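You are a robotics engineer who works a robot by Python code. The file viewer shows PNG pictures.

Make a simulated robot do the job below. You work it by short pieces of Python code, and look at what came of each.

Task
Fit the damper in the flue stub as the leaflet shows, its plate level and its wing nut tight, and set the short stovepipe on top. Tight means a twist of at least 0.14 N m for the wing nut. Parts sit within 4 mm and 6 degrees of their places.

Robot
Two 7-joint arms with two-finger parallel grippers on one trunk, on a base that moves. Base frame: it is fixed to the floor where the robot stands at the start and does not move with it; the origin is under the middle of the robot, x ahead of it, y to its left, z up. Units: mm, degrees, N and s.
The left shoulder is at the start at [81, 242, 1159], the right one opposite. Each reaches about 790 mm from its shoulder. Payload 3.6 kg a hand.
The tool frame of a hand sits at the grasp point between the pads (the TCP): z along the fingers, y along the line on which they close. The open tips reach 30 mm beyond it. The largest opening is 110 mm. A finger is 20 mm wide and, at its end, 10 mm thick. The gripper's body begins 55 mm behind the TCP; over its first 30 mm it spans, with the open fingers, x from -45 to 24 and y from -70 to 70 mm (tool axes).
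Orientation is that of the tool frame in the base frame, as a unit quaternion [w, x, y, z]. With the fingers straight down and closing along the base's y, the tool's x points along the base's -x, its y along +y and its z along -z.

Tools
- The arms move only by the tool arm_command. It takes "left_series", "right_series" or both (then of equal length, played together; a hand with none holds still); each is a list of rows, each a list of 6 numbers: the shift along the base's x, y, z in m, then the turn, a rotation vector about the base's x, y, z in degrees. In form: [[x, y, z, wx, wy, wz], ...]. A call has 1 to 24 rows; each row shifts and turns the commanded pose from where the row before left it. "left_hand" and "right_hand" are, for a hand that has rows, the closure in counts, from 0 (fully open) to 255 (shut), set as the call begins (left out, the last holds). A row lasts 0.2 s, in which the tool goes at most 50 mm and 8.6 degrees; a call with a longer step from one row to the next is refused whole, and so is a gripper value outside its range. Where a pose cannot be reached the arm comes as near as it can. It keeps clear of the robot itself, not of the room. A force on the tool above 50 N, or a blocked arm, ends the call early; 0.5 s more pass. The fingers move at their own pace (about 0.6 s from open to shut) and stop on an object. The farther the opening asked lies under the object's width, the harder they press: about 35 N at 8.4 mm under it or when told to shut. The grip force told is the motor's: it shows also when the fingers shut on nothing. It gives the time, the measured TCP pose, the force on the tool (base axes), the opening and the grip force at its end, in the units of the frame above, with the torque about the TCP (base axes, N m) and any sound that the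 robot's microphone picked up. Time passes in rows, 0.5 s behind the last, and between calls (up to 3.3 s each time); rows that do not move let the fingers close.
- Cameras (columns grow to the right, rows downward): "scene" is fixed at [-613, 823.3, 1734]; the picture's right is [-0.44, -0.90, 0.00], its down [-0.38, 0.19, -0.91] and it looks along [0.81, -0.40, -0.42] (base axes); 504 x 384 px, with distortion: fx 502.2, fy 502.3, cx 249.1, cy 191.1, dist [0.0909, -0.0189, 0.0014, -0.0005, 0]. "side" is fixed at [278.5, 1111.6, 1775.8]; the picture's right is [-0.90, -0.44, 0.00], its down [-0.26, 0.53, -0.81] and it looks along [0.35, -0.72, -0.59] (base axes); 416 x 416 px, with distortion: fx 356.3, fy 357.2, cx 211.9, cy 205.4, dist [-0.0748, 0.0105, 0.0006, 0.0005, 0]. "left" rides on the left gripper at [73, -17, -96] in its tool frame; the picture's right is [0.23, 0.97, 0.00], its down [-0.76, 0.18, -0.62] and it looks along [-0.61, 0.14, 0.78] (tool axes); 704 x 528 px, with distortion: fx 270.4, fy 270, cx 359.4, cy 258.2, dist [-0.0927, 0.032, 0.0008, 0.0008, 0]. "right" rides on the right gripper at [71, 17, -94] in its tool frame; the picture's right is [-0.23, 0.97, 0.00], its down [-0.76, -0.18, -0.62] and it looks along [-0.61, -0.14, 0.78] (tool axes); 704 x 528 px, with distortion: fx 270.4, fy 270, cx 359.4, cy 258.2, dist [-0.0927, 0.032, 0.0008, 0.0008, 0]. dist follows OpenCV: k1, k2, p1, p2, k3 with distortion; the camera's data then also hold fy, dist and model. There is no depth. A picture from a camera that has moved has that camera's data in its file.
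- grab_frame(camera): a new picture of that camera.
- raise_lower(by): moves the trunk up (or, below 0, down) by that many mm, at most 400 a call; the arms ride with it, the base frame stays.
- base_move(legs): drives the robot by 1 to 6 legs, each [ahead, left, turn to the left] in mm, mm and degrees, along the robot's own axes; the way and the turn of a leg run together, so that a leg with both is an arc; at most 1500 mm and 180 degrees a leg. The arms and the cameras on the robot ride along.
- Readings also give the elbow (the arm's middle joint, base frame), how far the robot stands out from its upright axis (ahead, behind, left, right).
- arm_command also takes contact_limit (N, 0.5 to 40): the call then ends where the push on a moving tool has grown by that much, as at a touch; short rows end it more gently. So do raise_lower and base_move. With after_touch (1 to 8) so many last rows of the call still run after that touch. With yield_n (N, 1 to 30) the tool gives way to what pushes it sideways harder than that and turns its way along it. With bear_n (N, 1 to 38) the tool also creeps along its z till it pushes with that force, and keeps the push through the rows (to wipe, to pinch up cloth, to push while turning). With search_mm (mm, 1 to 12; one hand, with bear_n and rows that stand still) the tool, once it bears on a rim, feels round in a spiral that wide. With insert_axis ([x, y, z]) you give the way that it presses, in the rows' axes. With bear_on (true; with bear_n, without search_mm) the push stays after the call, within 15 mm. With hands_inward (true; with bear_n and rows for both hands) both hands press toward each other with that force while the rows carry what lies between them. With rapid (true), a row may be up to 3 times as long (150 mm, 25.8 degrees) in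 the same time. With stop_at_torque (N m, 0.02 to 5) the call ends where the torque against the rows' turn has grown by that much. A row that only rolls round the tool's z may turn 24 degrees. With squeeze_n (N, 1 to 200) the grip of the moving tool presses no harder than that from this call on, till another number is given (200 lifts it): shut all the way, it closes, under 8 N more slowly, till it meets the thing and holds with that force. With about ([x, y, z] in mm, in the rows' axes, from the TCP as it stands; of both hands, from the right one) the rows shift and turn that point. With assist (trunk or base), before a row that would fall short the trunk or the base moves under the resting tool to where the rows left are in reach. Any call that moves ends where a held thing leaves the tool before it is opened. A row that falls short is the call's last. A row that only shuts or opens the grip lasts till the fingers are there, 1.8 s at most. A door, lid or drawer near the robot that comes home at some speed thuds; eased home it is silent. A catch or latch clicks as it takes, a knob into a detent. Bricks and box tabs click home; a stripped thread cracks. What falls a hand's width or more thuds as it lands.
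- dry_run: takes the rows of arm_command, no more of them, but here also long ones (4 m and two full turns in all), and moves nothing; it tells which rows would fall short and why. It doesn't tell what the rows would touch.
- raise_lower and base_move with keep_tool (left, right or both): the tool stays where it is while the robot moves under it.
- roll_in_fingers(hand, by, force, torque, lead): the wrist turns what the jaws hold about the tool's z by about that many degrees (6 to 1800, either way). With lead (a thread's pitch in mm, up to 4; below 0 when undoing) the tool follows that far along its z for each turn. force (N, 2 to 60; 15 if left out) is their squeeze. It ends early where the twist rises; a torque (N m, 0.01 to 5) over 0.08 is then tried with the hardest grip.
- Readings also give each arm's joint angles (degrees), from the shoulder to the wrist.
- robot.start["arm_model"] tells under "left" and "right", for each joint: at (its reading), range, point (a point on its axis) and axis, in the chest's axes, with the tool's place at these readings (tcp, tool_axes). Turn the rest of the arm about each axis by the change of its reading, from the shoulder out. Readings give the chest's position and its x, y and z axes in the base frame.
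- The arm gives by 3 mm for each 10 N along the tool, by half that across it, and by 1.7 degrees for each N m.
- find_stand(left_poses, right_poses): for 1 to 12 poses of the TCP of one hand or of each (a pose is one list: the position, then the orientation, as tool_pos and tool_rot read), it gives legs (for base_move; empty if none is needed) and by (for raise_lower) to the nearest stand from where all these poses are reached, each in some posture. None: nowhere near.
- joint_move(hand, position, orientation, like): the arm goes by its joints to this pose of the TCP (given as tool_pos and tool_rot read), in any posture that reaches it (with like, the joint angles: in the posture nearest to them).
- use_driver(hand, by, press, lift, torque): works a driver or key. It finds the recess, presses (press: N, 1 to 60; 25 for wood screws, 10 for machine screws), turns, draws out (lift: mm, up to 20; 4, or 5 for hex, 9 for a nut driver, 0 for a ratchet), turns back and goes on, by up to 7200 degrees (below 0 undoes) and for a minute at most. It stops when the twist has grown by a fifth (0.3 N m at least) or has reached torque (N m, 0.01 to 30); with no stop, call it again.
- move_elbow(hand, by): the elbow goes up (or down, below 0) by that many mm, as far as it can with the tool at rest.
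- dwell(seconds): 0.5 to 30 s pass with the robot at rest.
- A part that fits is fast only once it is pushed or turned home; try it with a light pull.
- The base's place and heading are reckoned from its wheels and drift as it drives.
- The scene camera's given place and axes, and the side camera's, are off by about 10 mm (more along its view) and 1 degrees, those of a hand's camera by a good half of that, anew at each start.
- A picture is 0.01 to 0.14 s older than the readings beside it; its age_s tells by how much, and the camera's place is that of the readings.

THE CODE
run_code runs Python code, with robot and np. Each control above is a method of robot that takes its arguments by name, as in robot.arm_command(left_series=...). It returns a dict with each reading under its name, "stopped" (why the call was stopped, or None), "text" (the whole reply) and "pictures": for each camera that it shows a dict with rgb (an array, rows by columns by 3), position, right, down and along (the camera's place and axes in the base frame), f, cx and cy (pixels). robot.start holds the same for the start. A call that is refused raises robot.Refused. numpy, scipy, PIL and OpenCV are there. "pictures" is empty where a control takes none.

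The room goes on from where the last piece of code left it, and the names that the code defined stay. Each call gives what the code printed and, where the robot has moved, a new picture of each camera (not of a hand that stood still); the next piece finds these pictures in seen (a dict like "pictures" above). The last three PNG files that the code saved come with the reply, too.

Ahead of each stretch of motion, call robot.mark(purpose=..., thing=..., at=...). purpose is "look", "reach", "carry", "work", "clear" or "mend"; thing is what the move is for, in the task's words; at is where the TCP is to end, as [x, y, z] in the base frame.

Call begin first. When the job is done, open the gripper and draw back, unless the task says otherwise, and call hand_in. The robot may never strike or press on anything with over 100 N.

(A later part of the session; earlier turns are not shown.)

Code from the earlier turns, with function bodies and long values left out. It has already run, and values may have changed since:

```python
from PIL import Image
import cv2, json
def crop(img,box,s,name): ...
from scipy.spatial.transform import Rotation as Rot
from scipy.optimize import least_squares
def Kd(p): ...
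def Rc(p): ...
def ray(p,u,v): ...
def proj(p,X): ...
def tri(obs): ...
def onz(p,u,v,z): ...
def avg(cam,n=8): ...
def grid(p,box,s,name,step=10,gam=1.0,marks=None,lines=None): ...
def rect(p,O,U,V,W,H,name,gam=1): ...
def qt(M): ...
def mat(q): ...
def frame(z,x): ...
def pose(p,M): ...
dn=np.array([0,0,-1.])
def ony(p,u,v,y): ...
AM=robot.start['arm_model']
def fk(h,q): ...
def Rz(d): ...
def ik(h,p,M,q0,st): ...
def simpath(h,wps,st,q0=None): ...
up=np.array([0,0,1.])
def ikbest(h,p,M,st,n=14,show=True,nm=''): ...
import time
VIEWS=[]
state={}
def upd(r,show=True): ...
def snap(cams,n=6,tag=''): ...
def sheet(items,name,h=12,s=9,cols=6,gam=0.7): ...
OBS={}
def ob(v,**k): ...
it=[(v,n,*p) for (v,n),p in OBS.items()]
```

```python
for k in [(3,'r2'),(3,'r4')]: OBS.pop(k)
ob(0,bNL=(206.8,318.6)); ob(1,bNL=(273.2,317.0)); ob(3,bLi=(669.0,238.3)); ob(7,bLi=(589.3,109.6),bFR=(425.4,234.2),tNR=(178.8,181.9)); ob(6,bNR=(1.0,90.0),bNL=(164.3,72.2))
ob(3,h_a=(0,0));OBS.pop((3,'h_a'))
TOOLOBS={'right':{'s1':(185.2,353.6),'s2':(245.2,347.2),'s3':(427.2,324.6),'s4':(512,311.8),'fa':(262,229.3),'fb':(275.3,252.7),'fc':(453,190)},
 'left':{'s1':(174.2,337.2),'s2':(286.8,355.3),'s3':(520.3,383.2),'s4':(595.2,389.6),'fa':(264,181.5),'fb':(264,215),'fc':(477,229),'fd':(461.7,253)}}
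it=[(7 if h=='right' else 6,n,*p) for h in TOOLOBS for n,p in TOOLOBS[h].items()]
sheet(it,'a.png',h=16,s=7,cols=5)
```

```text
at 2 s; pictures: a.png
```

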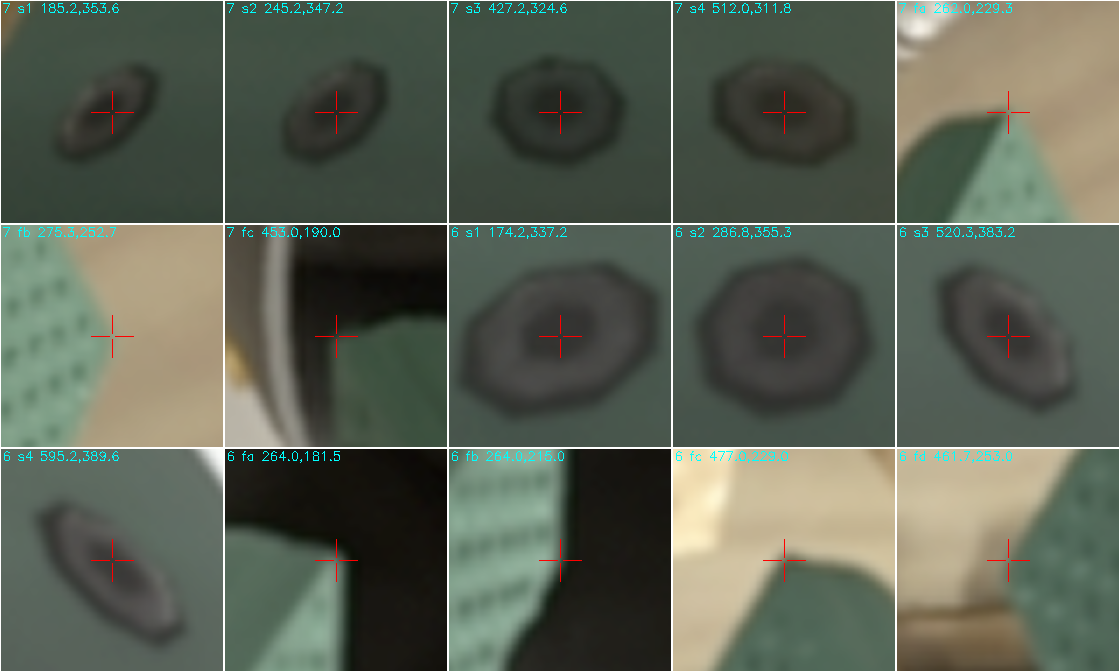

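```python
TOOLOBS['right'].update(s1=(184.6,353.4),s2=(245,347.2),s3=(427.2,324.4),s4=(511.9,311.8),fb=(275,252.5),fc=(452.4,190))
TOOLOBS['left'].update(s1=(174.2,337.0),s2=(286.7,355.1),s3=(520.3,383.0),s4=(595.3,391.5),fa=(265,181),fc=(476.5,228.3),fd=(461.2,254))
NOM={}
for h,ids in (('left',(2,6)),('right',(3,7))):
    NOM[h]=(np.mean([VIEWS[i]['tR'].T@(VIEWS[i]['position']-VIEWS[i]['tp']) for i in ids],0), Rot.from_matrix([Rc(VIEWS[i])@VIEWS[i]['tR'] for i in ids]).mean().as_matrix())
NOM['left']=(np.array([73,-17,-96.]),NOM['left'][1]); NOM['right']=(np.array([71.4,16.6,-94.2]),NOM['right'][1])
def rv(v): return Rot.from_rotvec(np.radians(v)).as_matrix()
def toolpose(p):
    # mean of the tool reading and the tool pose implied by the picture's camera pose
    t,C=NOM[p['cam']]
    R2=Rc(p).T@C; p2=p['position']-R2@t
    Rm=Rot.from_matrix([p['tR'],R2]).mean().as_matrix()
    return (p['tp']+p2)/2,Rm
def fastproj(p,pos,C,X):
    d=p['dist'];Xc=(np.atleast_2d(X)-pos)@C.T
    x=Xc[:,0]/Xc[:,2]; y=Xc[:,1]/Xc[:,2]; r2=x*x+y*y
    k=1+d[0]*r2+d[1]*r2*r2
    return np.c_[p['f']*(x*k+2*d[2]*x*y+d[3]*(r2+2*x*x))+p['cx'],p['fy']*(y*k+d[2]*(r2+2*y*y)+2*d[3]*x*y)+p['cy']]
PAR={};SIG={};PRI={}
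def addp(n,v,s=None,pri=None):
    if n in PAR: return
    PAR[n]=np.array(v,float);PRI[n]=np.array(v if pri is None else pri,float);SIG[n]=np.ones(len(v))*(1e3 if s is None else np.array(s,float))
for h in('left','right'): addp('he_'+h,[0]*6,[6,6,8,.7,.7,.7])
for h in('scene','side'): addp('he_'+h,[0]*6,[10,10,15,1,1,1])
addp('start',[0,0,0],[4,4,.4])
addp('stub',[540,339,9.2,860,125,970,73,79,1028,76],[50,50,5,20,10,20,5,5,20,5]) # x y yaw zbase half zaxis s_in s_out zrim r_rim
addp('plate',[765,657,45,852,22,33],[50,50,10,20,10,10])
addp('scr',[24,-60,25,55],[10,10,10,10]); addp('fing',[10,55,30],[1,.3,.7])
def hecam(h,Q):
    t,C=NOM[h];e=Q['he_'+h]; return t+C.T@e[:3], rv(e[3:])@C
def campose(vid,Q):
    p=VIEWS[vid];c=p['cam']
    if c in('scene','side'):
        e=Q['he_'+c]
        if 'C0' not in p: p['C0']=Rc(p)
        return p['position']+p['C0'].T@e[:3], rv(e[3:])@p['C0']
    if 'T0' not in p: p['T0']=toolpose(p)
    tp,tR=p['T0']
    n=Q.get('v%d'%vid)
    if n is not None: tp=tp+n[:3]; tR=rv(n[3:])@tR
    if p['tag']=='start':
        s=Q['start'];Z=Rz(s[2]);tp=Z@tp+[s[0],s[1],0];tR=Z@tR
    t,C=hecam(c,Q); return tp+tR@t, C@tR.T
def stubpt(Q,a,s,z):
    S=Q['stub'];c,sn=np.cos(np.radians(S[2])),np.sin(np.radians(S[2]));return np.array([S[0]+c*a-sn*s,S[1]+sn*a+c*s,z])
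def point(n,Q):
    S=Q['stub']
    if n in('bNR','bNL','bFR','bFL'): return stubpt(Q,S[4]*(-1 if n[1]=='N' else 1),S[4]*(-1 if n[2]=='R' else 1),S[3])
    if n in('bLo','bLi','bRi','bRo'): return stubpt(Q,0,(S[6] if n[2]=='i' else S[7])*(1 if n[1]=='L' else -1),S[5])
    if n in('h1','h2','h3','h4'):
        P=Q['plate'];a,b={'h1':(-1,-1),'h2':(1,-1),'h3':(1,1),'h4':(-1,1)}[n]
        return np.array([P[0],P[1],P[3]])+Rz(P[2])@[a*P[4],b*P[5],0]
    return Q['p_'+n]
EDGES=[] # (vid, fn(Q)->(centre,radius), pixel array, sigma)
WT={'hend':1.5,'tip':1.0,'lfBL':1.,'lfBR':1,'lfTL':1,'bRi':.7,'tNR':.8}
def undist(p,uv):
    K,d=Kd(p);return cv2.undistortPointsIter(np.array(uv,float).reshape(-1,1,2),K,d,None,None,(3,100,1e-9))[:,0]
EXTRA=[]
def resid(Q,detail=False):
    out=[];cp={};det={}
    def cam(v):
        if v not in cp: cp[v]=campose(v,Q)
        return cp[v]
    for (v,n),uv in OBS.items():
        if n not in USE: continue
        e=fastproj(VIEWS[v],*cam(v),point(n,Q))[0]-uv; det[(v,n)]=e; out.append(e/WT.get(n,.4))
    s=Q['scr'];f=Q['fing']
    TP={'s1':(s[0],-s[3],s[1]),'s2':(s[0],-s[2],s[1]),'s3':(s[0],s[2],s[1]),'s4':(s[0],s[3],s[1]),'fa':(f[0],-f[1],f[2]),'fb':(-f[0],-f[1],f[2]),'fc':(f[0],f[1],f[2]),'fd':(-f[0],f[1],f[2])}
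    for h in TOOLOBS:
        t,C=hecam(h,Q)
        for n,uv in TOOLOBS[h].items():
            e=fastproj(VIEWS[6],t,C,np.array(TP[n]))[0]-uv; det[(h,n)]=e; out.append(e/(.5 if n[0]=='s' else 1.2))
    for i,(v,fn,nrm,sg) in enumerate(EDGES):
        pos,C=cam(v);c,rad=fn(Q);d=np.c_[nrm,np.ones(len(nrm))]@C
        X=pos+d*((c[2]-pos[2])/d[:,2])[:,None];e=np.hypot(X[:,0]-c[0],X[:,1]-c[1])-rad
        det[('edge',i,v)]=np.array([e.mean(),e.std()]); out.append(e/sg)
    for fn in EXTRA: out.append(np.atleast_1d(fn(Q,cam)))
    for n in Q: out.append((Q[n]-PRI[n])/SIG[n])
    return det if detail else np.concatenate(out)
def solve(show=True):
    global USE,COV,IDX
    cnt={}
    for v,n in OBS: cnt[n]=cnt.get(n,0)+1
    model={'bNR','bNL','bFR','bFL','bLo','bLi','bRi','bRo','h1','h2','h3','h4'}
    USE={n for n in cnt if cnt[n]>1 or n in model}
    for v in {v for v,n in OBS}|{e[0] for e in EDGES}:
        if VIEWS[v]['cam'] in('left','right'): addp('v%d'%v,[0]*6,[.5,.5,.5,.1,.1,.1])
    for n in USE-model:
        if 'p_'+n not in PAR: addp('p_'+n,tri([(cal(v),*uv) for (v,m),uv in OBS.items() if m==n])[0],100)
    names=list(PAR);ix=np.cumsum([0]+[len(PAR[n]) for n in names]);IDX={n:slice(ix[i],ix[i+1]) for i,n in enumerate(names)}
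    un=lambda x:{n:x[IDX[n]] for n in names}
    s=least_squares(lambda x:resid(un(x)),np.concatenate([PAR[n] for n in names]),loss='soft_l1',f_scale=2,max_nfev=40,x_scale='jac')
    PAR.update({k:v.copy() for k,v in un(s.x).items()});COV=np.linalg.inv(s.jac.T@s.jac);sd_=np.sqrt(np.diag(COV))
    if show:
        print('cost',round(s.cost,1),len(s.fun))
        for n in names: print(n,PAR[n].round(2).tolist(),'+-',sd_[IDX[n]].round(1).tolist() if n[0]!='v' else '')
        print({k:e.round(1).tolist() for k,e in resid(PAR,True).items() if np.abs(e).max()>.8 or k[0]=='edge'})
def cal(vid):
    p=dict(VIEWS[vid]);pos,C=campose(vid,PAR);p.update(position=pos,right=C[0],down=C[1],along=C[2]);return p
t0=time.time();solve();print(time.time()-t0)
```

```text
cost 95.6 243
he_left [-5.58, -2.63, 6.29, 0.91, 0.33, 0.5] +- [0.4, 0.6, 1.1, 0.2, 0.1, 0.1]
he_right [2.82, 0.03, -13.42, -0.11, 0.41, 0.59] +- [0.4, 0.7, 1.2, 0.2, 0.1, 0.1]
he_scene [-12.66, 9.82, 34.13, 0.1, -0.2, 1.68] +- [8.9, 7.9, 7.6, 0.3, 0.4, 0.2]
he_side [0.84, 2.9, -7.58, 0.54, -0.19, -0.19] +- [5.8, 5.7, 3.7, 0.3, 0.3, 0.2]
start [0.17, -4.9, 0.2] +- [1.5, 1.6, 0.2]
stub [531.81, 345.6, 9.41, 859.3, 123.61, 969.39, 74.09, 79.31, 1028.0, 76.0] +- [1.2, 0.9, 0.1, 1.9, 0.4, 1.7, 0.7, 0.8, 20.0, 5.0]
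plate [758.36, 666.87, 43.44, 851.75, 21.84, 36.02] +- [2.2, 1.0, 0.5, 2.5, 0.3, 0.4]
scr [22.45, -62.76, 25.05, 45.59] +- [0.8, 1.1, 0.4, 0.7]
fing [9.33, 55.0, 29.96] +- [0.3, 0.3, 0.7]
v2 [0.01, 0.06, 0.22, -0.09, 0.01, 0.03] +- 
v3 [-0.01, -0.13, -0.59, -0.13, 0.05, 0.0] +- 
v6 [-0.02, -0.08, 0.06, 0.07, -0.05, -0.03] +- 
v7 [0.0, 0.12, 0.27, 0.07, -0.04, 0.0] +- 
p_tip [495.86, 196.61, 868.79] +- [2.0, 1.8, 4.0]
p_tNR [440.62, -88.87, 844.86] +- [1.8, 3.2, 4.2]
p_r1 [490.28, 139.42, 862.4] +- [1.5, 1.3, 2.8]
p_lfBR [751.24, 26.28, 854.05] +- [3.7, 4.1, 3.9]
p_lfBL [708.38, 436.18, 841.34] +- [5.7, 4.4, 6.3]
p_stand [893.4, 465.76, 849.8] +- [5.0, 3.0, 5.0]
p_lfTL [853.13, 460.55, 1112.64] +- [3.5, 1.9, 2.1]
p_r3 [506.49, 40.77, 863.04] +- [1.6, 1.8, 2.9]
p_hend [536.39, -60.7, 871.47] +- [3.2, 4.3, 4.7]
{(0, 'bFL'): [-1.9, -1.8], (0, 'h4'): [9.7, 0.7], (2, 'bLo'): [1.0, 0.2], (3, 'bNR'): [-0.1, 1.2], ('right', 'fa'): [1.1, -0.7]}
11.809226512908936
at 2 s; pictures: none, as the robot has not moved
```

```python
from scipy.ndimage import map_coordinates, gaussian_filter
OBS[(0,'h3')]=OBS.pop((0,'h4'))
addp('pipe',[475,652,1052,76],[30,30,30,10]); addp('prad',[70],[10])
solve(False)
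f_rim=lambda Q:(np.array([Q['stub'][0],Q['stub'][1],Q['stub'][8]]),Q['stub'][9])
f_pipe=lambda Q:(Q['pipe'][:3],Q['pipe'][3])
def circ(c,r,a): a=np.radians(a);return np.c_[c[0]+r*np.cos(a),c[1]+r*np.sin(a),np.full(len(a),c[2])]
# hand-picked rim points to start from
man={(7,'rim'):[(444.3,185),(450,154),(470,115),(500,88.5),(540,66.5),(580,58.7),(620,70),(640,96),(642.5,120),(633,158),(610,190),(570,224.5)],
(6,'rim'):[(10,150.5),(40,159),(70,175),(100,200.5),(115,224),(118.3,240)],
(3,'rim'):[(570,286),(590,264.5),(620,245),(660,230),(690,226)],
(1,'rim'):[(221,243.5),(245,228.3),(269.7,246),(247,261.7),(230,257)],
(0,'rim'):[(222,245.3),(194.3,232),(248.5,230.5),(235,243),(222,218)],
(6,'pipe'):[(255,116.7),(280,120.5),(310,135),(333,160),(343.3,190),(282,251.3),(197.5,175),(215,137),(330,233)],
(2,'pipe'):[(318,320),(335,306),(362,301.5),(390,308),(407,324)],
(1,'pipe'):[(189.3,320),(221,294.3),(253,320),(220,348),(200,340)],
(0,'pipe'):[(84,263),(115,275.2),(138,267.5),(118,241.7),(95,248)]}
EDGES.clear()
for (v,n),uv in man.items(): EDGES.append((v,f_rim if n=='rim' else f_pipe,undist(VIEWS[v],uv),0.7 if v in(7,6,3,2) else 1.5))
solve()
A=np.arange(0,360,3)
def overlay(v,box,s,name,gam=.7,extra=[]):
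    p=cal(v);X=[circ(*f_rim(PAR),A),circ(*f_pipe(PAR),A),np.array([point(n,PAR) for n in ['bLo','bLi','bRi','bRo','bNR','bNL','bFR','bFL','h1','h2','h3','h4']])]+extra
    X=np.vstack(X);Xc=(X-p['position'])@Rc(p).T;X=X[(Xc[:,2]>10)&(np.hypot(Xc[:,0],Xc[:,1])<2.2*Xc[:,2])]
    grid(p,box,s,name,20,gam,marks=proj(p,X))
overlay(7,(400,0,704,260),4,'a.png');overlay(6,(0,50,380,320),3.4,'b.png')
```

```text
cost 67.9 305
he_left [-5.69, -2.18, 6.34, 0.73, 0.3, 0.5] +- [0.4, 0.6, 1.1, 0.1, 0.1, 0.1]
he_right [3.11, 0.53, -13.35, -0.29, 0.55, 0.6] +- [0.4, 0.6, 1.2, 0.1, 0.1, 0.1]
he_scene [11.33, 12.99, 19.24, -0.1, 0.62, 0.93] +- [5.4, 4.6, 4.0, 0.2, 0.2, 0.1]
he_side [-6.91, 2.11, -7.3, 0.62, -0.56, 0.09] +- [4.0, 3.7, 3.0, 0.2, 0.2, 0.2]
start [-0.53, -4.75, 0.26] +- [1.4, 1.5, 0.1]
stub [530.45, 345.5, 9.41, 859.07, 123.6, 969.65, 73.38, 79.75, 1022.7, 75.71] +- [1.0, 0.7, 0.1, 1.8, 0.3, 1.6, 0.5, 0.7, 1.5, 0.3]
plate [757.56, 666.37, 43.68, 849.33, 21.94, 35.88] +- [1.9, 0.9, 0.5, 2.2, 0.3, 0.4]
scr [22.08, -62.8, 25.08, 45.65] +- [0.8, 1.1, 0.4, 0.7]
fing [9.31, 55.01, 29.95] +- [0.3, 0.3, 0.7]
v2 [-0.07, 0.27, 0.64, -0.15, -0.05, 0.05] +- 
v3 [0.06, -0.34, -0.59, -0.09, 0.02, -0.02] +- 
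v6 [0.19, -0.37, -0.08, 0.05, 0.02, -0.02] +- 
v7 [-0.19, 0.46, 0.1, 0.02, -0.01, 0.02] +- 
p_tip [494.68, 196.56, 868.54] +- [1.9, 1.7, 4.0]
p_tNR [438.73, -88.47, 845.83] +- [1.7, 3.1, 4.0]
p_r1 [488.9, 139.31, 862.11] +- [1.3, 1.1, 2.6]
p_lfBR [749.69, 27.0, 853.59] +- [3.4, 3.7, 3.7]
p_lfBL [703.22, 441.9, 848.75] +- [5.3, 3.8, 5.8]
p_stand [891.2, 466.06, 848.46] +- [4.6, 2.9, 4.7]
p_lfTL [853.69, 460.68, 1110.33] +- [3.4, 1.9, 2.0]
p_r3 [504.98, 40.7, 862.9] +- [1.4, 1.6, 2.8]
p_hend [534.96, -60.52, 871.56] +- [3.1, 4.1, 4.7]
pipe [480.17, 641.36, 1044.6, 76.11] +- [1.0, 0.7, 1.7, 0.4]
prad [70.0] +- [10.0]
{(1, 'bNL'): [-0.0, 0.9], (1, 'bFL'): [-0.0, -0.9], (3, 'bNR'): [-0.1, 1.2], ('right', 'fa'): [1.3, -0.7], ('right', 'fb'): [0.9, 0.4], ('left', 'fc'): [0.9, -0.5], ('edge', 0, 7): [0.0, 0.7], ('edge', 1, 6): [0.1, 0.8], ('edge', 2, 3): [-0.1, 0.9], ('edge', 3, 1): [-0.7, 0.5], ('edge', 4, 0): [0.4, 0.8], ('edge', 5, 6): [0.0, 0.9], ('edge', 6, 2): [-0.3, 0.9], ('edge', 7, 1): [0.2, 0.9], ('edge', 8, 0): [-0.1, 1.1]}
at 2 s; pictures: a.png, b.png
```

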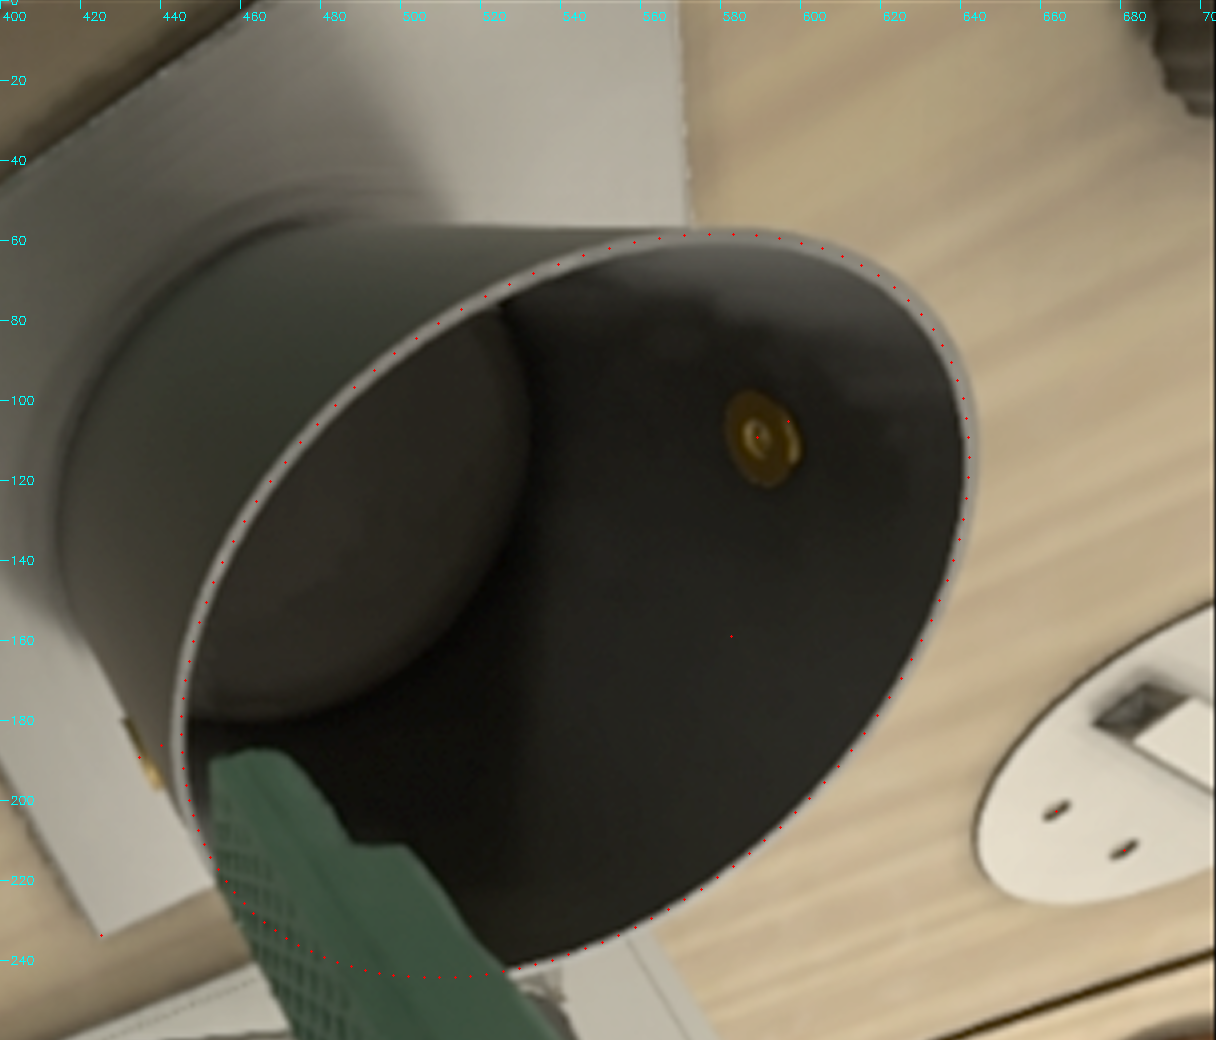

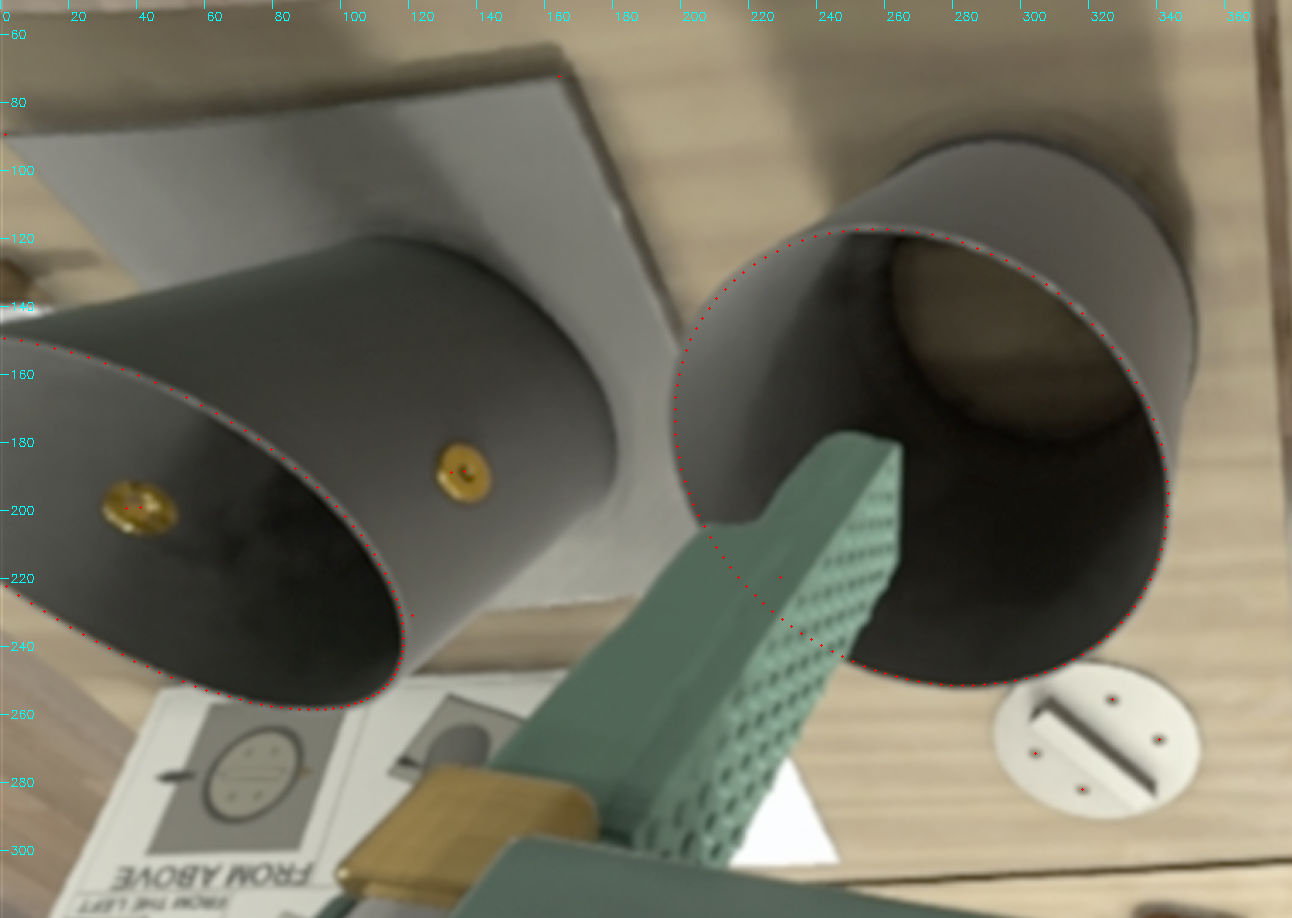

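```python
c7=cal(7)
tip=onz(c7,357.5,144.7,870);he=onz(c7,223.5,231.8,870);d=(tip-he)/np.linalg.norm(tip-he);print(tip,he,d,np.degrees(np.arctan2(-d[0],d[1])))
for n,uv in dict(thr=(348.5,149.5),rnd=(340,155),sqend=(266,203),collar=(258.5,209),h0=(252,213),hmax=(238,221.5),h1=(226.5,229),hedge1=(234.5,216),hedge2=(241,227),sq1=(300,177.2),sq2=(303,182.2)).items():
    X=onz(c7,*uv,870);print(n,X,'from end',round((X-he)@d,1),'lat',round(np.cross(d,X-he)[2],1))
print('table edge',[onz(c7,*uv,846.5) for uv in [(178.8,181.9),(213,219),(300,310)]])
for z in(858,870): print('nut',z,[onz(c7,*uv,z) for uv in [(338,234.8),(332.3,235),(343.8,235),(339,228.5),(337.3,247.5)]])
c3=cal(3);c2=cal(2);c0=cal(0)
print('nut hole',tri([(c7,338,234.8),(c3,415.8,276.8),(c2,125.3,261.3)]),'far wing',tri([(c7,337.3,247.3),(c3,413.2,287.5),(c2,121,269)]))
grid(VIEWS[3],(395,258,435,298),20,'a.png',5,.8);grid(VIEWS[0],(262,232,296,262),25,'b.png',5,.8)
CMD={h:[np.array(state[h+'_tool_pos'],float),mat(state[h+'_tool_rot'])] for h in('left','right')}
def longrows(h,wps):
    p,M=CMD[h];rows=[]
    for p1,M1 in wps:
        rows.append(list((np.array(p1)-p)/1000)+list(np.degrees(Rot.from_matrix(M1@M.T).as_rotvec())));p=np.array(p1,float);M=M1
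    return [[float(x) for x in r] for r in rows]
S=PAR['stub'];ax=Rz(S[2])@[0,1,0];fw=Rz(S[2])@[1,0,0];SC=np.array([S[0],S[1],S[5]])
pd=Rz(PAR['plate'][2])@[1,0,0]
for sg in(-1,1):
    w=[([740,660,1000],frame(dn,sg*pd)),([757,666,882],frame(dn,sg*pd)),([740,640,1100],frame(dn,sg*pd)),([530,346,1100],frame(dn,sg*ax)),([530,346,995],frame(dn,sg*ax))]
    print(sg,robot.dry_run(left_series=longrows('left',w))['text'])
w=[([540,-70,980],frame(ax+dn*.8,up)),([535,-40,870],frame(ax,up)),([585,15,970],frame(ax,up)),([553,210,970],frame(ax,up))]
print(robot.dry_run(right_series=longrows('right',w))['text'])
```

```text
[494.3 196.7 870. ] [534.5 -62.2 870. ] [-0.15343372  0.98815894  0.        ] 8.825968293664772
thr [495.5 183.2 870. ] from end 248.5 lat 0.9
rnd [497.7 169.6 870. ] from end 234.7 lat 0.8
sqend [518.9  35.  870. ] from end 98.4 lat 0.5
collar [522.9  18.2 870. ] from end 81.2 lat -0.9
h0 [524.6   4.4 870. ] from end 67.3 lat -0.4
hmax [528.3 -26.4 870. ] from end 36.3 lat 0.6
h1 [532.2 -53.7 870. ] from end 8.8 lat 1.0
hedge1 [517.8 -25.3 870. ] from end 39.0 lat 10.8
hedge2 [538.7 -28.4 870. ] from end 32.8 lat -9.3
sq1 [504.  103.8 870. ] from end 168.7 lat 4.7
sq2 [512.2 104.  870. ] from end 167.7 lat -3.5
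table edge [array([438.5, -87.3, 846.5]), array([514.5, -81.5, 846.5]), array([772.7, -59.6, 846.5])]
nut 858 [array([620.1, 107.5, 858. ]), array([616.8,  98.5, 858. ]), array([624.1, 116.4, 858. ]), array([609.5, 114.4, 858. ]), array([643.4,  95. , 858. ])]
nut 870 [array([613.3, 111.8, 870. ]), array([610.1, 103. , 870. ]), array([617.3, 120.3, 870. ]), array([603. , 118.4, 870. ]), array([635.9,  99.6, 870. ])]
nut hole (array([621.9, 106.7, 855.6]), [0.5, 0.4, 0.3]) far wing (array([638.7,  98.6, 866.2]), [0.8, 0.3, 0.6])
-1 left hand would fall short: row 4, 5 (row 4: the arm would meet the other arm; short by 255.0 mm and 40.0 degrees; another posture of the arm reaches the last pose; with assist the robot looks for a place from which the rows are in reach)
1 left hand would fall short: row 4, 5 (row 4: joint 2, 3 at its end (1 is at the shoulder); short by 109.0 mm and 17.0 degrees; another posture of the arm reaches the last pose; with assist the robot looks for a place from which the rows are in reach)
every row is in reach
at 2 s; pictures: scene, side, a.png, b.png
```

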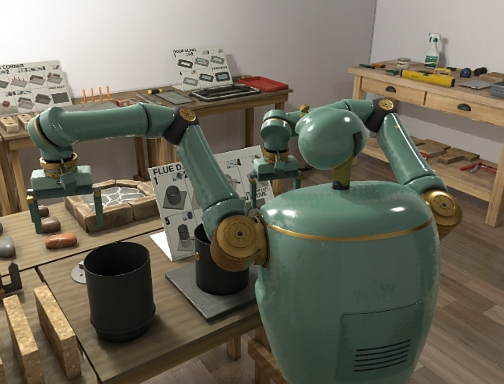

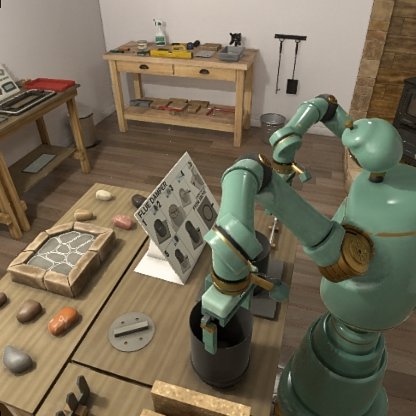

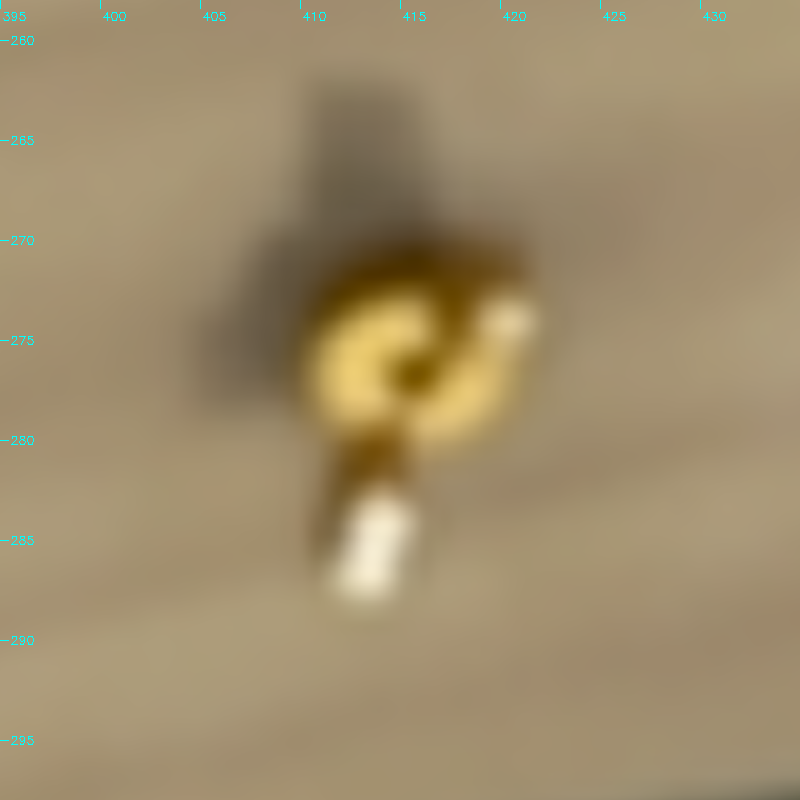

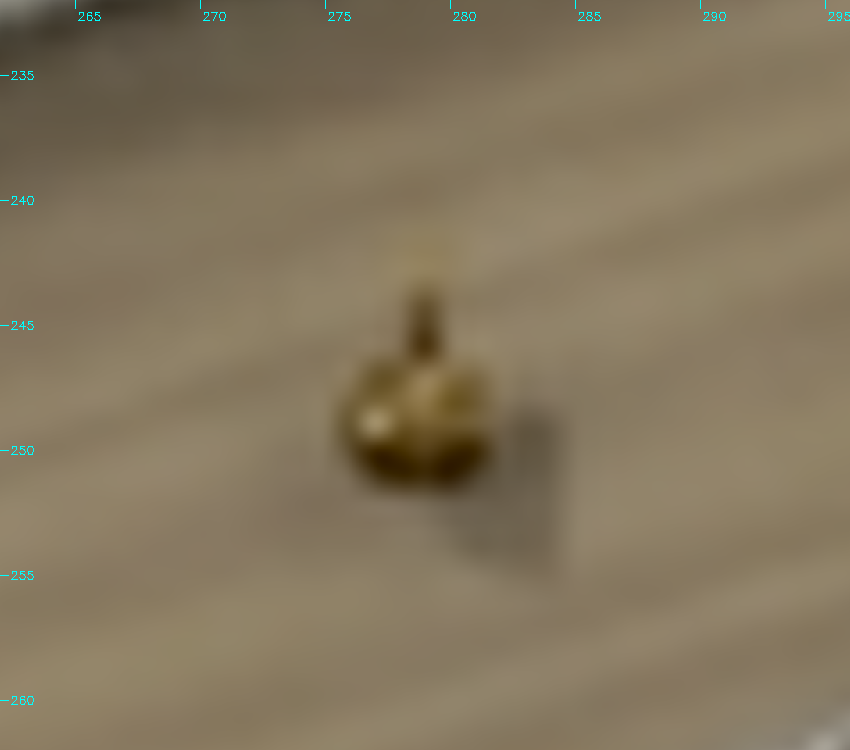

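```python
def chest(): return np.array(state['chest position'],float), np.array(state['chest axes'],float).T
def fkw(h,q):
    c,A=chest();a,B,J=fk(h,q);return c+A@a,A@B,c+J@A.T
def ikw(h,p,M,q0,w=0.02,mid_w=0.0):
    c,A=chest();pl=A.T@(np.array(p)-c); Ml=A.T@M; rg=np.array(AM[h]['range']);q0=np.array(q0,float);mid=rg.mean(1);hw=(rg[:,1]-rg[:,0])/2
    def f(q):
        a,B,_=fk(h,q); return np.r_[a-pl,300*Rot.from_matrix(Ml.T@B).as_rotvec(),w*(q-q0),mid_w*((q-mid)/hw)**4]
    s=least_squares(f,np.clip(q0,rg[:,0]+.1,rg[:,1]-.1),bounds=(rg[:,0],rg[:,1]))
    return s.x,np.linalg.norm(s.fun[:6])
def chain(h,q,wps,mid_w=.3):
    p,M,_=fkw(h,q)
    for p1,M1 in wps:
        r_=Rot.from_matrix(M1@M.T).as_rotvec();e=0
        for t in np.linspace(0,1,7)[1:]:
            q,er=ikw(h,p+(np.array(p1)-p)*t,Rot.from_rotvec(r_*t).as_matrix()@M,q,mid_w=mid_w);e=max(e,er)
        p=np.array(p1,float);M=M1
        print('  ',np.round(p1),q.round(0),'err',round(e,1),'elbow',fkw(h,q)[2][3].round(0))
    return q
qn=np.array(state['left_joint angles'])
for sg,q7 in((-1,-150),(1,30)):
    q,e=ikw('left',[735,655,1030],frame(dn,sg*pd),[110,50,-80,60,-110,110,q7]);print(sg,q.round(0),e)
    for t in np.linspace(0,1,9):
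        p,M,J=fkw('left',qn+(q-qn)*t);print('   ',p.round(0),M[:,2].round(2),J[3].round(0))
    nd=Rz(-27)@[1,0,0]
    chain('left',q,[([757,666,882],frame(dn,sg*pd)),([740,640,1100],frame(dn,sg*pd)),([530,346,1100],frame(dn,sg*ax)),([530,346,995],frame(dn,sg*ax)),([530,346,1100],frame(dn,sg*ax)),([622,107,1100],frame(dn,-sg*nd)),([622,107,880],frame(dn,-sg*nd))])
```

```text
-1 [ 112.   66.  -97.   65. -127.  118. -168.] 0.003904652506013194
    [ 421.  739. 1215.] [-0. -0. -1.] [ 491.  462. 1359.]
    [ 295.  734. 1300.] [-0.4   0.06 -0.91] [ 494.  494. 1346.]
    [ 222.  658. 1403.] [-0.71 -0.09 -0.69] [ 496.  521. 1332.]
    [ 238.  537. 1491.] [-0.8  -0.41 -0.44] [ 496.  547. 1314.]
    [ 347.  421. 1526.] [-0.61 -0.74 -0.29] [ 495.  571. 1294.]
    [ 512.  359. 1480.] [-0.24 -0.91 -0.34] [ 492.  594. 1270.]
    [ 669.  384. 1355.] [ 0.09 -0.81 -0.58] [ 484.  619. 1244.]
    [ 755.  493. 1187.] [ 0.19 -0.47 -0.86] [ 470.  644. 1216.]
    [ 735.  655. 1030.] [ 0. -0. -1.] [ 448.  669. 1189.]
   [757 666 882] [  92.   60.  -95.   52. -114.   93. -163.] err 0.0 elbow [ 474.  645. 1130.]
   [ 740  640 1100] [ 128.   60. -111.   60. -124.  125. -172.] err 0.0 elbow [ 456.  651. 1234.]
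   [ 530  346 1100] [ 117.   54.  -82.  128. -112.  126.  -39.] err 0.0 elbow [ 486.  624. 1224.]
   [530 346 995] [ 104.   56.  -89.  134. -122.  112.  -30.] err 0.0 elbow [ 488.  632. 1173.]
   [ 530  346 1100] [ 119.   54.  -84.  128. -111.  124.  -38.] err 0.0 elbow [ 483.  625. 1229.]
   [ 622  107 1100] [ 114.    7.  -86.   77. -120.  123.   12.] err 0.0 elbow [ 553.  383. 1239.]
   [622 107 880] [  90.    8.  -94.   81. -130.  101.   25.] err 0.0 elbow [ 559.  387. 1106.]
1 [ 112.   66.  -97.   65. -127.  118.   12.] 0.003909400224326698
    [ 421.  739. 1215.] [-0. -0. -1.] [ 491.  462. 1359.]
    [ 295.  734. 1300.] [-0.4   0.06 -0.91] [ 494.  494. 1346.]
    [ 222.  658. 1403.] [-0.71 -0.09 -0.69] [ 496.  521. 1332.]
    [ 238.  537. 1491.] [-0.8  -0.41 -0.44] [ 496.  547. 1314.]
    [ 347.  421. 1526.] [-0.61 -0.74 -0.29] [ 495.  571. 1294.]
    [ 512.  359. 1480.] [-0.24 -0.91 -0.34] [ 492.  594. 1270.]
    [ 669.  384. 1355.] [ 0.09 -0.81 -0.58] [ 484.  619. 1244.]
    [ 755.  493. 1187.] [ 0.19 -0.47 -0.86] [ 470.  644. 1216.]
    [ 735.  655. 1030.] [ 0.  0. -1.] [ 448.  669. 1189.]
   [757 666 882] [  91.   60.  -93.   52. -115.   94.   17.] err 0.0 elbow [ 474.  645. 1128.]
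   [ 740  640 1100] [ 124.   61. -104.   60. -130.  128.    6.] err 0.0 elbow [ 458.  652. 1225.]
   [ 530  346 1100] [ 110.   53.  -74.  128. -118.  133.  138.] err 0.0 elbow [ 494.  620. 1204.]
   [530 346 995] [  96.   56.  -80.  134. -127.  119.  147.] err 0.0 elbow [ 489.  630. 1150.]
   [ 530  346 1100] [ 112.   54.  -76.  128. -117.  131.  139.] err 0.0 elbow [ 492.  621. 1209.]
   [ 622  107 1100] [ 100.    3.  -65.   78. -159.  152.  172.] err 0.0 elbow [ 560.  364. 1173.]
   [622 107 880] [  75.    3.  -66.   71. -164.  130.  172.] err 41.1 elbow [ 535.  364. 1036.]
at 2 s; pictures: none, as the robot has not moved
```

```python
def jpath(h,q0,q1,show=False):
    p0=fkw(h,q0)[0];p1=fkw(h,q1)[0];d=(p1-p0)/np.linalg.norm(p1-p0);dev=0;Ln=0;pp=p0
    for t in np.linspace(0,1,11):
        p,M,J=fkw(h,q0+(q1-q0)*t);s=np.clip((p-p0)@d,0,np.linalg.norm(p1-p0));dev=max(dev,np.linalg.norm(p-p0-s*d));Ln+=np.linalg.norm(p-pp);pp=p
        if show: print('   ',p.round(0),M[:,2].round(2),M[:,0].round(2),J[3].round(0))
    return round(dev),round(Ln)
def swivel(h,p,M,q0,q3):
    c,A=chest();pl=A.T@(np.array(p)-c); Ml=A.T@M; rg=np.array(AM[h]['range']);q0=np.array(q0,float)
    def f(q):
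        a,B,_=fk(h,q); return np.r_[a-pl,300*Rot.from_matrix(Ml.T@B).as_rotvec(),(q[2]-q3)]
    s=least_squares(f,np.clip(q0,rg[:,0]+.1,rg[:,1]-.1),bounds=(rg[:,0],rg[:,1]))
    return s.x,np.linalg.norm(s.fun[:6])
for tgt in([735,655,1030],[750,660,1080]):
  for q3 in(-30,-50,-70,-90,-110):
    q,e=swivel('left',tgt,frame(dn,-pd),[100,55,q3,60,50,-120,12],q3);print(tgt,q.round(0),round(e,1),jpath('left',qn,q),fkw('left',q)[2][3].round(0))
q,e=swivel('left',[735,655,1030],frame(dn,-pd),[100,55,-80,60,50,-120,12],-80)
jpath('left',qn,q,True)
for sg,nsg in((-1,-1),(1,-1)):
    q,e=swivel('left',[735,655,1030],frame(dn,sg*pd),[100,55,-80,60,50,-120,12 if sg<0 else -160],-80);print(sg,q.round(0),e)
    chain('left',q,[([757,666,882],frame(dn,sg*pd)),([740,640,1100],frame(dn,sg*pd)),([530,346,1100],frame(dn,sg*ax)),([530,346,995],frame(dn,sg*ax)),([530,346,1100],frame(dn,sg*ax)),([480,600,1100],frame(dn,-fw)),([622,107,1100],frame(dn,nsg*nd)),([622,107,880],frame(dn,nsg*nd))])
```

```text
[735, 655, 1030] [  75.   57.  -30.   65.  128. -159.  117.] 0.0 (492, 1556) [ 470.  644. 1104.]
[735, 655, 1030] [  84.   62.  -50.   65.  127. -142.  105.] 0.0 (525, 1657) [ 460.  659. 1131.]
[735, 655, 1030] [  95.   65.  -70.   65.  129. -130.   99.] 0.0 (558, 1758) [ 453.  666. 1157.]
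[735, 655, 1030] [ 108.   66.  -90.   65.  131. -121.   94.] 0.0 (591, 1856) [ 449.  669. 1180.]
[735, 655, 1030] [ 120.   65. -110.   65.  135. -113.   89.] 0.0 (624, 1949) [ 446.  667. 1204.]
[750, 660, 1080] [  89.   54.  -38.   54.  130. -164.  116.] 5.3 (517, 1582) [ 491.  629. 1143.]
[750, 660, 1080] [  94.   56.  -50.   54.  131. -155.  110.] 0.0 (538, 1638) [ 485.  636. 1157.]
[750, 660, 1080] [ 103.   59.  -70.   54.  132. -141.  101.] 0.0 (572, 1734) [ 476.  644. 1180.]
[750, 660, 1080] [ 114.   60.  -90.   54.  136. -131.   95.] 0.0 (606, 1829) [ 469.  648. 1202.]
[750, 660, 1080] [ 124.   59. -110.   54.  141. -121.   88.] 0.0 (639, 1922) [ 465.  646. 1225.]
    [ 421.  739. 1215.] [-0. -0. -1.] [-0.99  0.17  0.  ] [ 491.  462. 1359.]
    [ 337.  814. 1287.] [-0.27  0.43 -0.86] [-0.96 -0.01  0.29] [ 498.  487. 1344.]
    [ 269.  842. 1412.] [-0.55  0.7  -0.44] [-0.81 -0.32  0.5 ] [ 502.  511. 1328.]
    [ 254.  805. 1565.] [-0.7   0.7   0.16] [-0.55 -0.66  0.51] [ 505.  532. 1311.]
    [ 316.  711. 1695.] [-0.56  0.42  0.72] [-0.29 -0.91  0.3 ] [ 506.  553. 1292.]
    [ 454.  593. 1748.] [-0.13 -0.01  0.99] [-0.15 -0.99 -0.03] [ 505.  572. 1273.]
    [ 624.  498. 1696.] [ 0.4  -0.38  0.84] [-0.19 -0.93 -0.32] [ 501.  591. 1252.]
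    [ 769.  459. 1548.] [ 0.78 -0.54  0.32] [-0.37 -0.81 -0.46] [ 495.  610. 1231.]
    [ 839.  484. 1351.] [ 0.82 -0.47 -0.32] [-0.57 -0.71 -0.41] [ 485.  630. 1209.]
    [ 821.  558. 1164.] [ 0.51 -0.25 -0.82] [-0.7  -0.68 -0.23] [ 470.  649. 1188.]
    [ 735.  655. 1030.] [ 0. -0. -1.] [-0.72 -0.69  0.  ] [ 451.  668. 1168.]
-1 [ 102.   66.  -80.   65.  130. -126.   96.] 6.866649598340794e-13
   [757 666 882] [ 84.  59. -79.  52. 116. -99.  76.] err 0.0 elbow [ 471.  645. 1113.]
   [ 740  640 1100] [ 113.   61.  -84.   60.  140. -139.  105.] err 0.0 elbow [ 465.  652. 1202.]
   [ 530  346 1100] [ 170.   32. -147.  123.  162.  -75.  172.] err 38.9 elbow [ 394.  554. 1407.]
   [530 346 995] [ 151.   36. -147.  123.  144.  -64.  172.] err 61.2 elbow [ 461.  563. 1348.]
   [ 530  346 1100] [ 170.   32. -147.  123.  162.  -75.  172.] err 57.8 elbow [ 394.  554. 1407.]
   [ 480  600 1100] [  86.  107.  -51.  128.  162. -138.   98.] err 10.2 elbow [ 244.  736. 1193.]
   [ 622  107 1100] [ -63.  147.   90.  107.  136. -100.   88.] err 116.6 elbow [ 538.  523. 1242.]
   [622 107 880] [-66. 147.  63. 112. 111. -66.  77.] err 138.3 elbow [ 545.  525. 1213.]
1 [ 102.   66.  -80.   65.  130. -126.  -84.] 1.6325757193596604e-11
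   [757 666 882] [  84.   59.  -79.   52.  116.  -99. -104.] err 0.0 elbow [ 471.  645. 1112.]
   [ 740  640 1100] [ 113.   61.  -84.   60.  140. -139.  -75.] err 0.0 elbow [ 465.  652. 1202.]
   [ 530  346 1100] [ 135.   54. -102.  128.  152. -110.   37.] err 0.0 elbow [ 463.  627. 1274.]
   [530 346 995] [ 118.   56. -105.  134.  129. -100.   37.] err 0.0 elbow [ 483.  630. 1214.]
   [ 530  346 1100] [ 134.   54. -101.  128.  152. -112.   38.] err 0.0 elbow [ 465.  627. 1270.]
   [ 480  600 1100] [  80.  108.  -46.  128.  160. -133.   93.] err 8.9 elbow [ 238.  735. 1205.]
   [ 622  107 1100] [ -63.  147.   90.  107.  136. -100.   88.] err 116.6 elbow [ 538.  523. 1242.]
   [622 107 880] [-66. 147.  63. 112. 111. -66.  77.] err 138.3 elbow [ 545.  525. 1213.]
at 2 s; pictures: none, as the robot has not moved
```

```python
from scipy.optimize import minimize
hov=np.array([752,662,1000.]);Mh=frame(dn,pd)
def cost(qm,show=False):
    ps=[];Ms=[];pen=0
    for t in np.linspace(0,1,11):
        p,M,J=fkw('left',qn+(qm-qn)*t);ps.append(p);Ms.append(M)
        pen+=max(0,1170-p[2])**2*.05+max(0,1150-J[3][2])**2*.05+max(0,1170-J[5][2])**2*.05
    ps=np.array(ps);Ln=np.linalg.norm(np.diff(ps,axis=0),axis=1).sum()
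    d=ps[-1]-ps[0];l=np.linalg.norm(d);d/=l;s=np.clip((ps-ps[0])@d,0,l);dev=np.linalg.norm(ps-ps[0]-s[:,None]*d,axis=1).max()
    rot=sum(np.degrees(Rot.from_matrix(Ms[i+1]@Ms[i].T).magnitude()) for i in range(10))+np.degrees(Rot.from_matrix(Mh@Ms[-1].T).magnitude())
    L2=np.linalg.norm(hov-ps[-1])
    if show: print('L1',round(Ln),'L2',round(L2),'dev',round(dev),'rot',round(rot),'pen',round(pen))
    return Ln+L2+1.0*rot+pen+max(0,dev-160)**2*.1
best=None
for q0 in([110,60,-70,50,-90,40,0],[100,50,-60,30,-100,50,-30],[130,50,-100,70,-80,60,20]):
    s=minimize(cost,q0,bounds=[(60,160),(10,120),(-135,-50),(15,120),(-150,-60),(35,140),(-150,150)],method='SLSQP',options=dict(maxiter=40,eps=.05))
    print(s.x.round(0),round(s.fun));cost(s.x,True)
    if best is None or s.fun<best.fun: best=s
qm=best.x;jpath('left',qn,qm,True)
pm,Mm,_=fkw('left',qm)
chain('left',qm,[((pm+hov)/2,Rot.from_matrix([Mm,Mh]).mean().as_matrix()),(hov,Mh),([757,666,882],Mh)])
```

```text
[160.  99. -50. 120. -60. 140. -39.] 1481
L1 597 L2 600 dev 179 rot 248 pen 1
[160.  99. -50. 120. -60. 140. -39.] 1481
L1 597 L2 600 dev 179 rot 248 pen 1
[160.  58. -50. 120. -60. 140.   7.] 1509
L1 589 L2 645 dev 180 rot 236 pen 0
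    [ 421.  739. 1215.] [-0. -0. -1.] [-0.99  0.17  0.  ] [ 491.  462. 1359.]
    [ 322.  746. 1226.] [-0.06 -0.04 -1.  ] [-1.   -0.03  0.06] [ 477.  509. 1361.]
    [ 235.  726. 1234.] [-0.11 -0.13 -0.99] [-0.97 -0.22  0.14] [ 458.  553. 1358.]
    [ 169.  686. 1242.] [-0.13 -0.24 -0.96] [-0.89 -0.4   0.22] [ 437.  593. 1349.]
    [ 127.  636. 1254.] [-0.13 -0.35 -0.93] [-0.78 -0.54  0.31] [ 413.  629. 1334.]
    [ 109.  586. 1269.] [-0.09 -0.47 -0.88] [-0.65 -0.64  0.41] [ 389.  661. 1314.]
    [ 115.  544. 1286.] [-0.04 -0.56 -0.82] [-0.5  -0.7   0.51] [ 365.  687. 1289.]
    [ 138.  515. 1301.] [ 0.02 -0.64 -0.77] [-0.34 -0.73  0.59] [ 341.  709. 1259.]
    [ 172.  502. 1311.] [ 0.08 -0.69 -0.72] [-0.18 -0.72  0.67] [ 318.  724. 1224.]
    [ 213.  503. 1311.] [ 0.13 -0.73 -0.67] [-0.03 -0.68  0.73] [ 296.  734. 1186.]
    [ 254.  514. 1299.] [ 0.16 -0.76 -0.63] [ 0.11 -0.62  0.78] [ 277.  737. 1145.]
   [ 503.  588. 1150.] [ 130.  110.  -77.  124. -109.  126.  -26.] err 0.0 elbow [ 234.  736. 1126.]
   [ 752.  662. 1000.] [ 108.   63.  -97.   58. -124.  112.   12.] err 0.0 elbow [ 463.  657. 1178.]
   [757 666 882] [  91.   60.  -93.   52. -115.   94.   17.] err 0.0 elbow [ 474.  645. 1128.]
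at 2 s; pictures: none, as the robot has not moved
```

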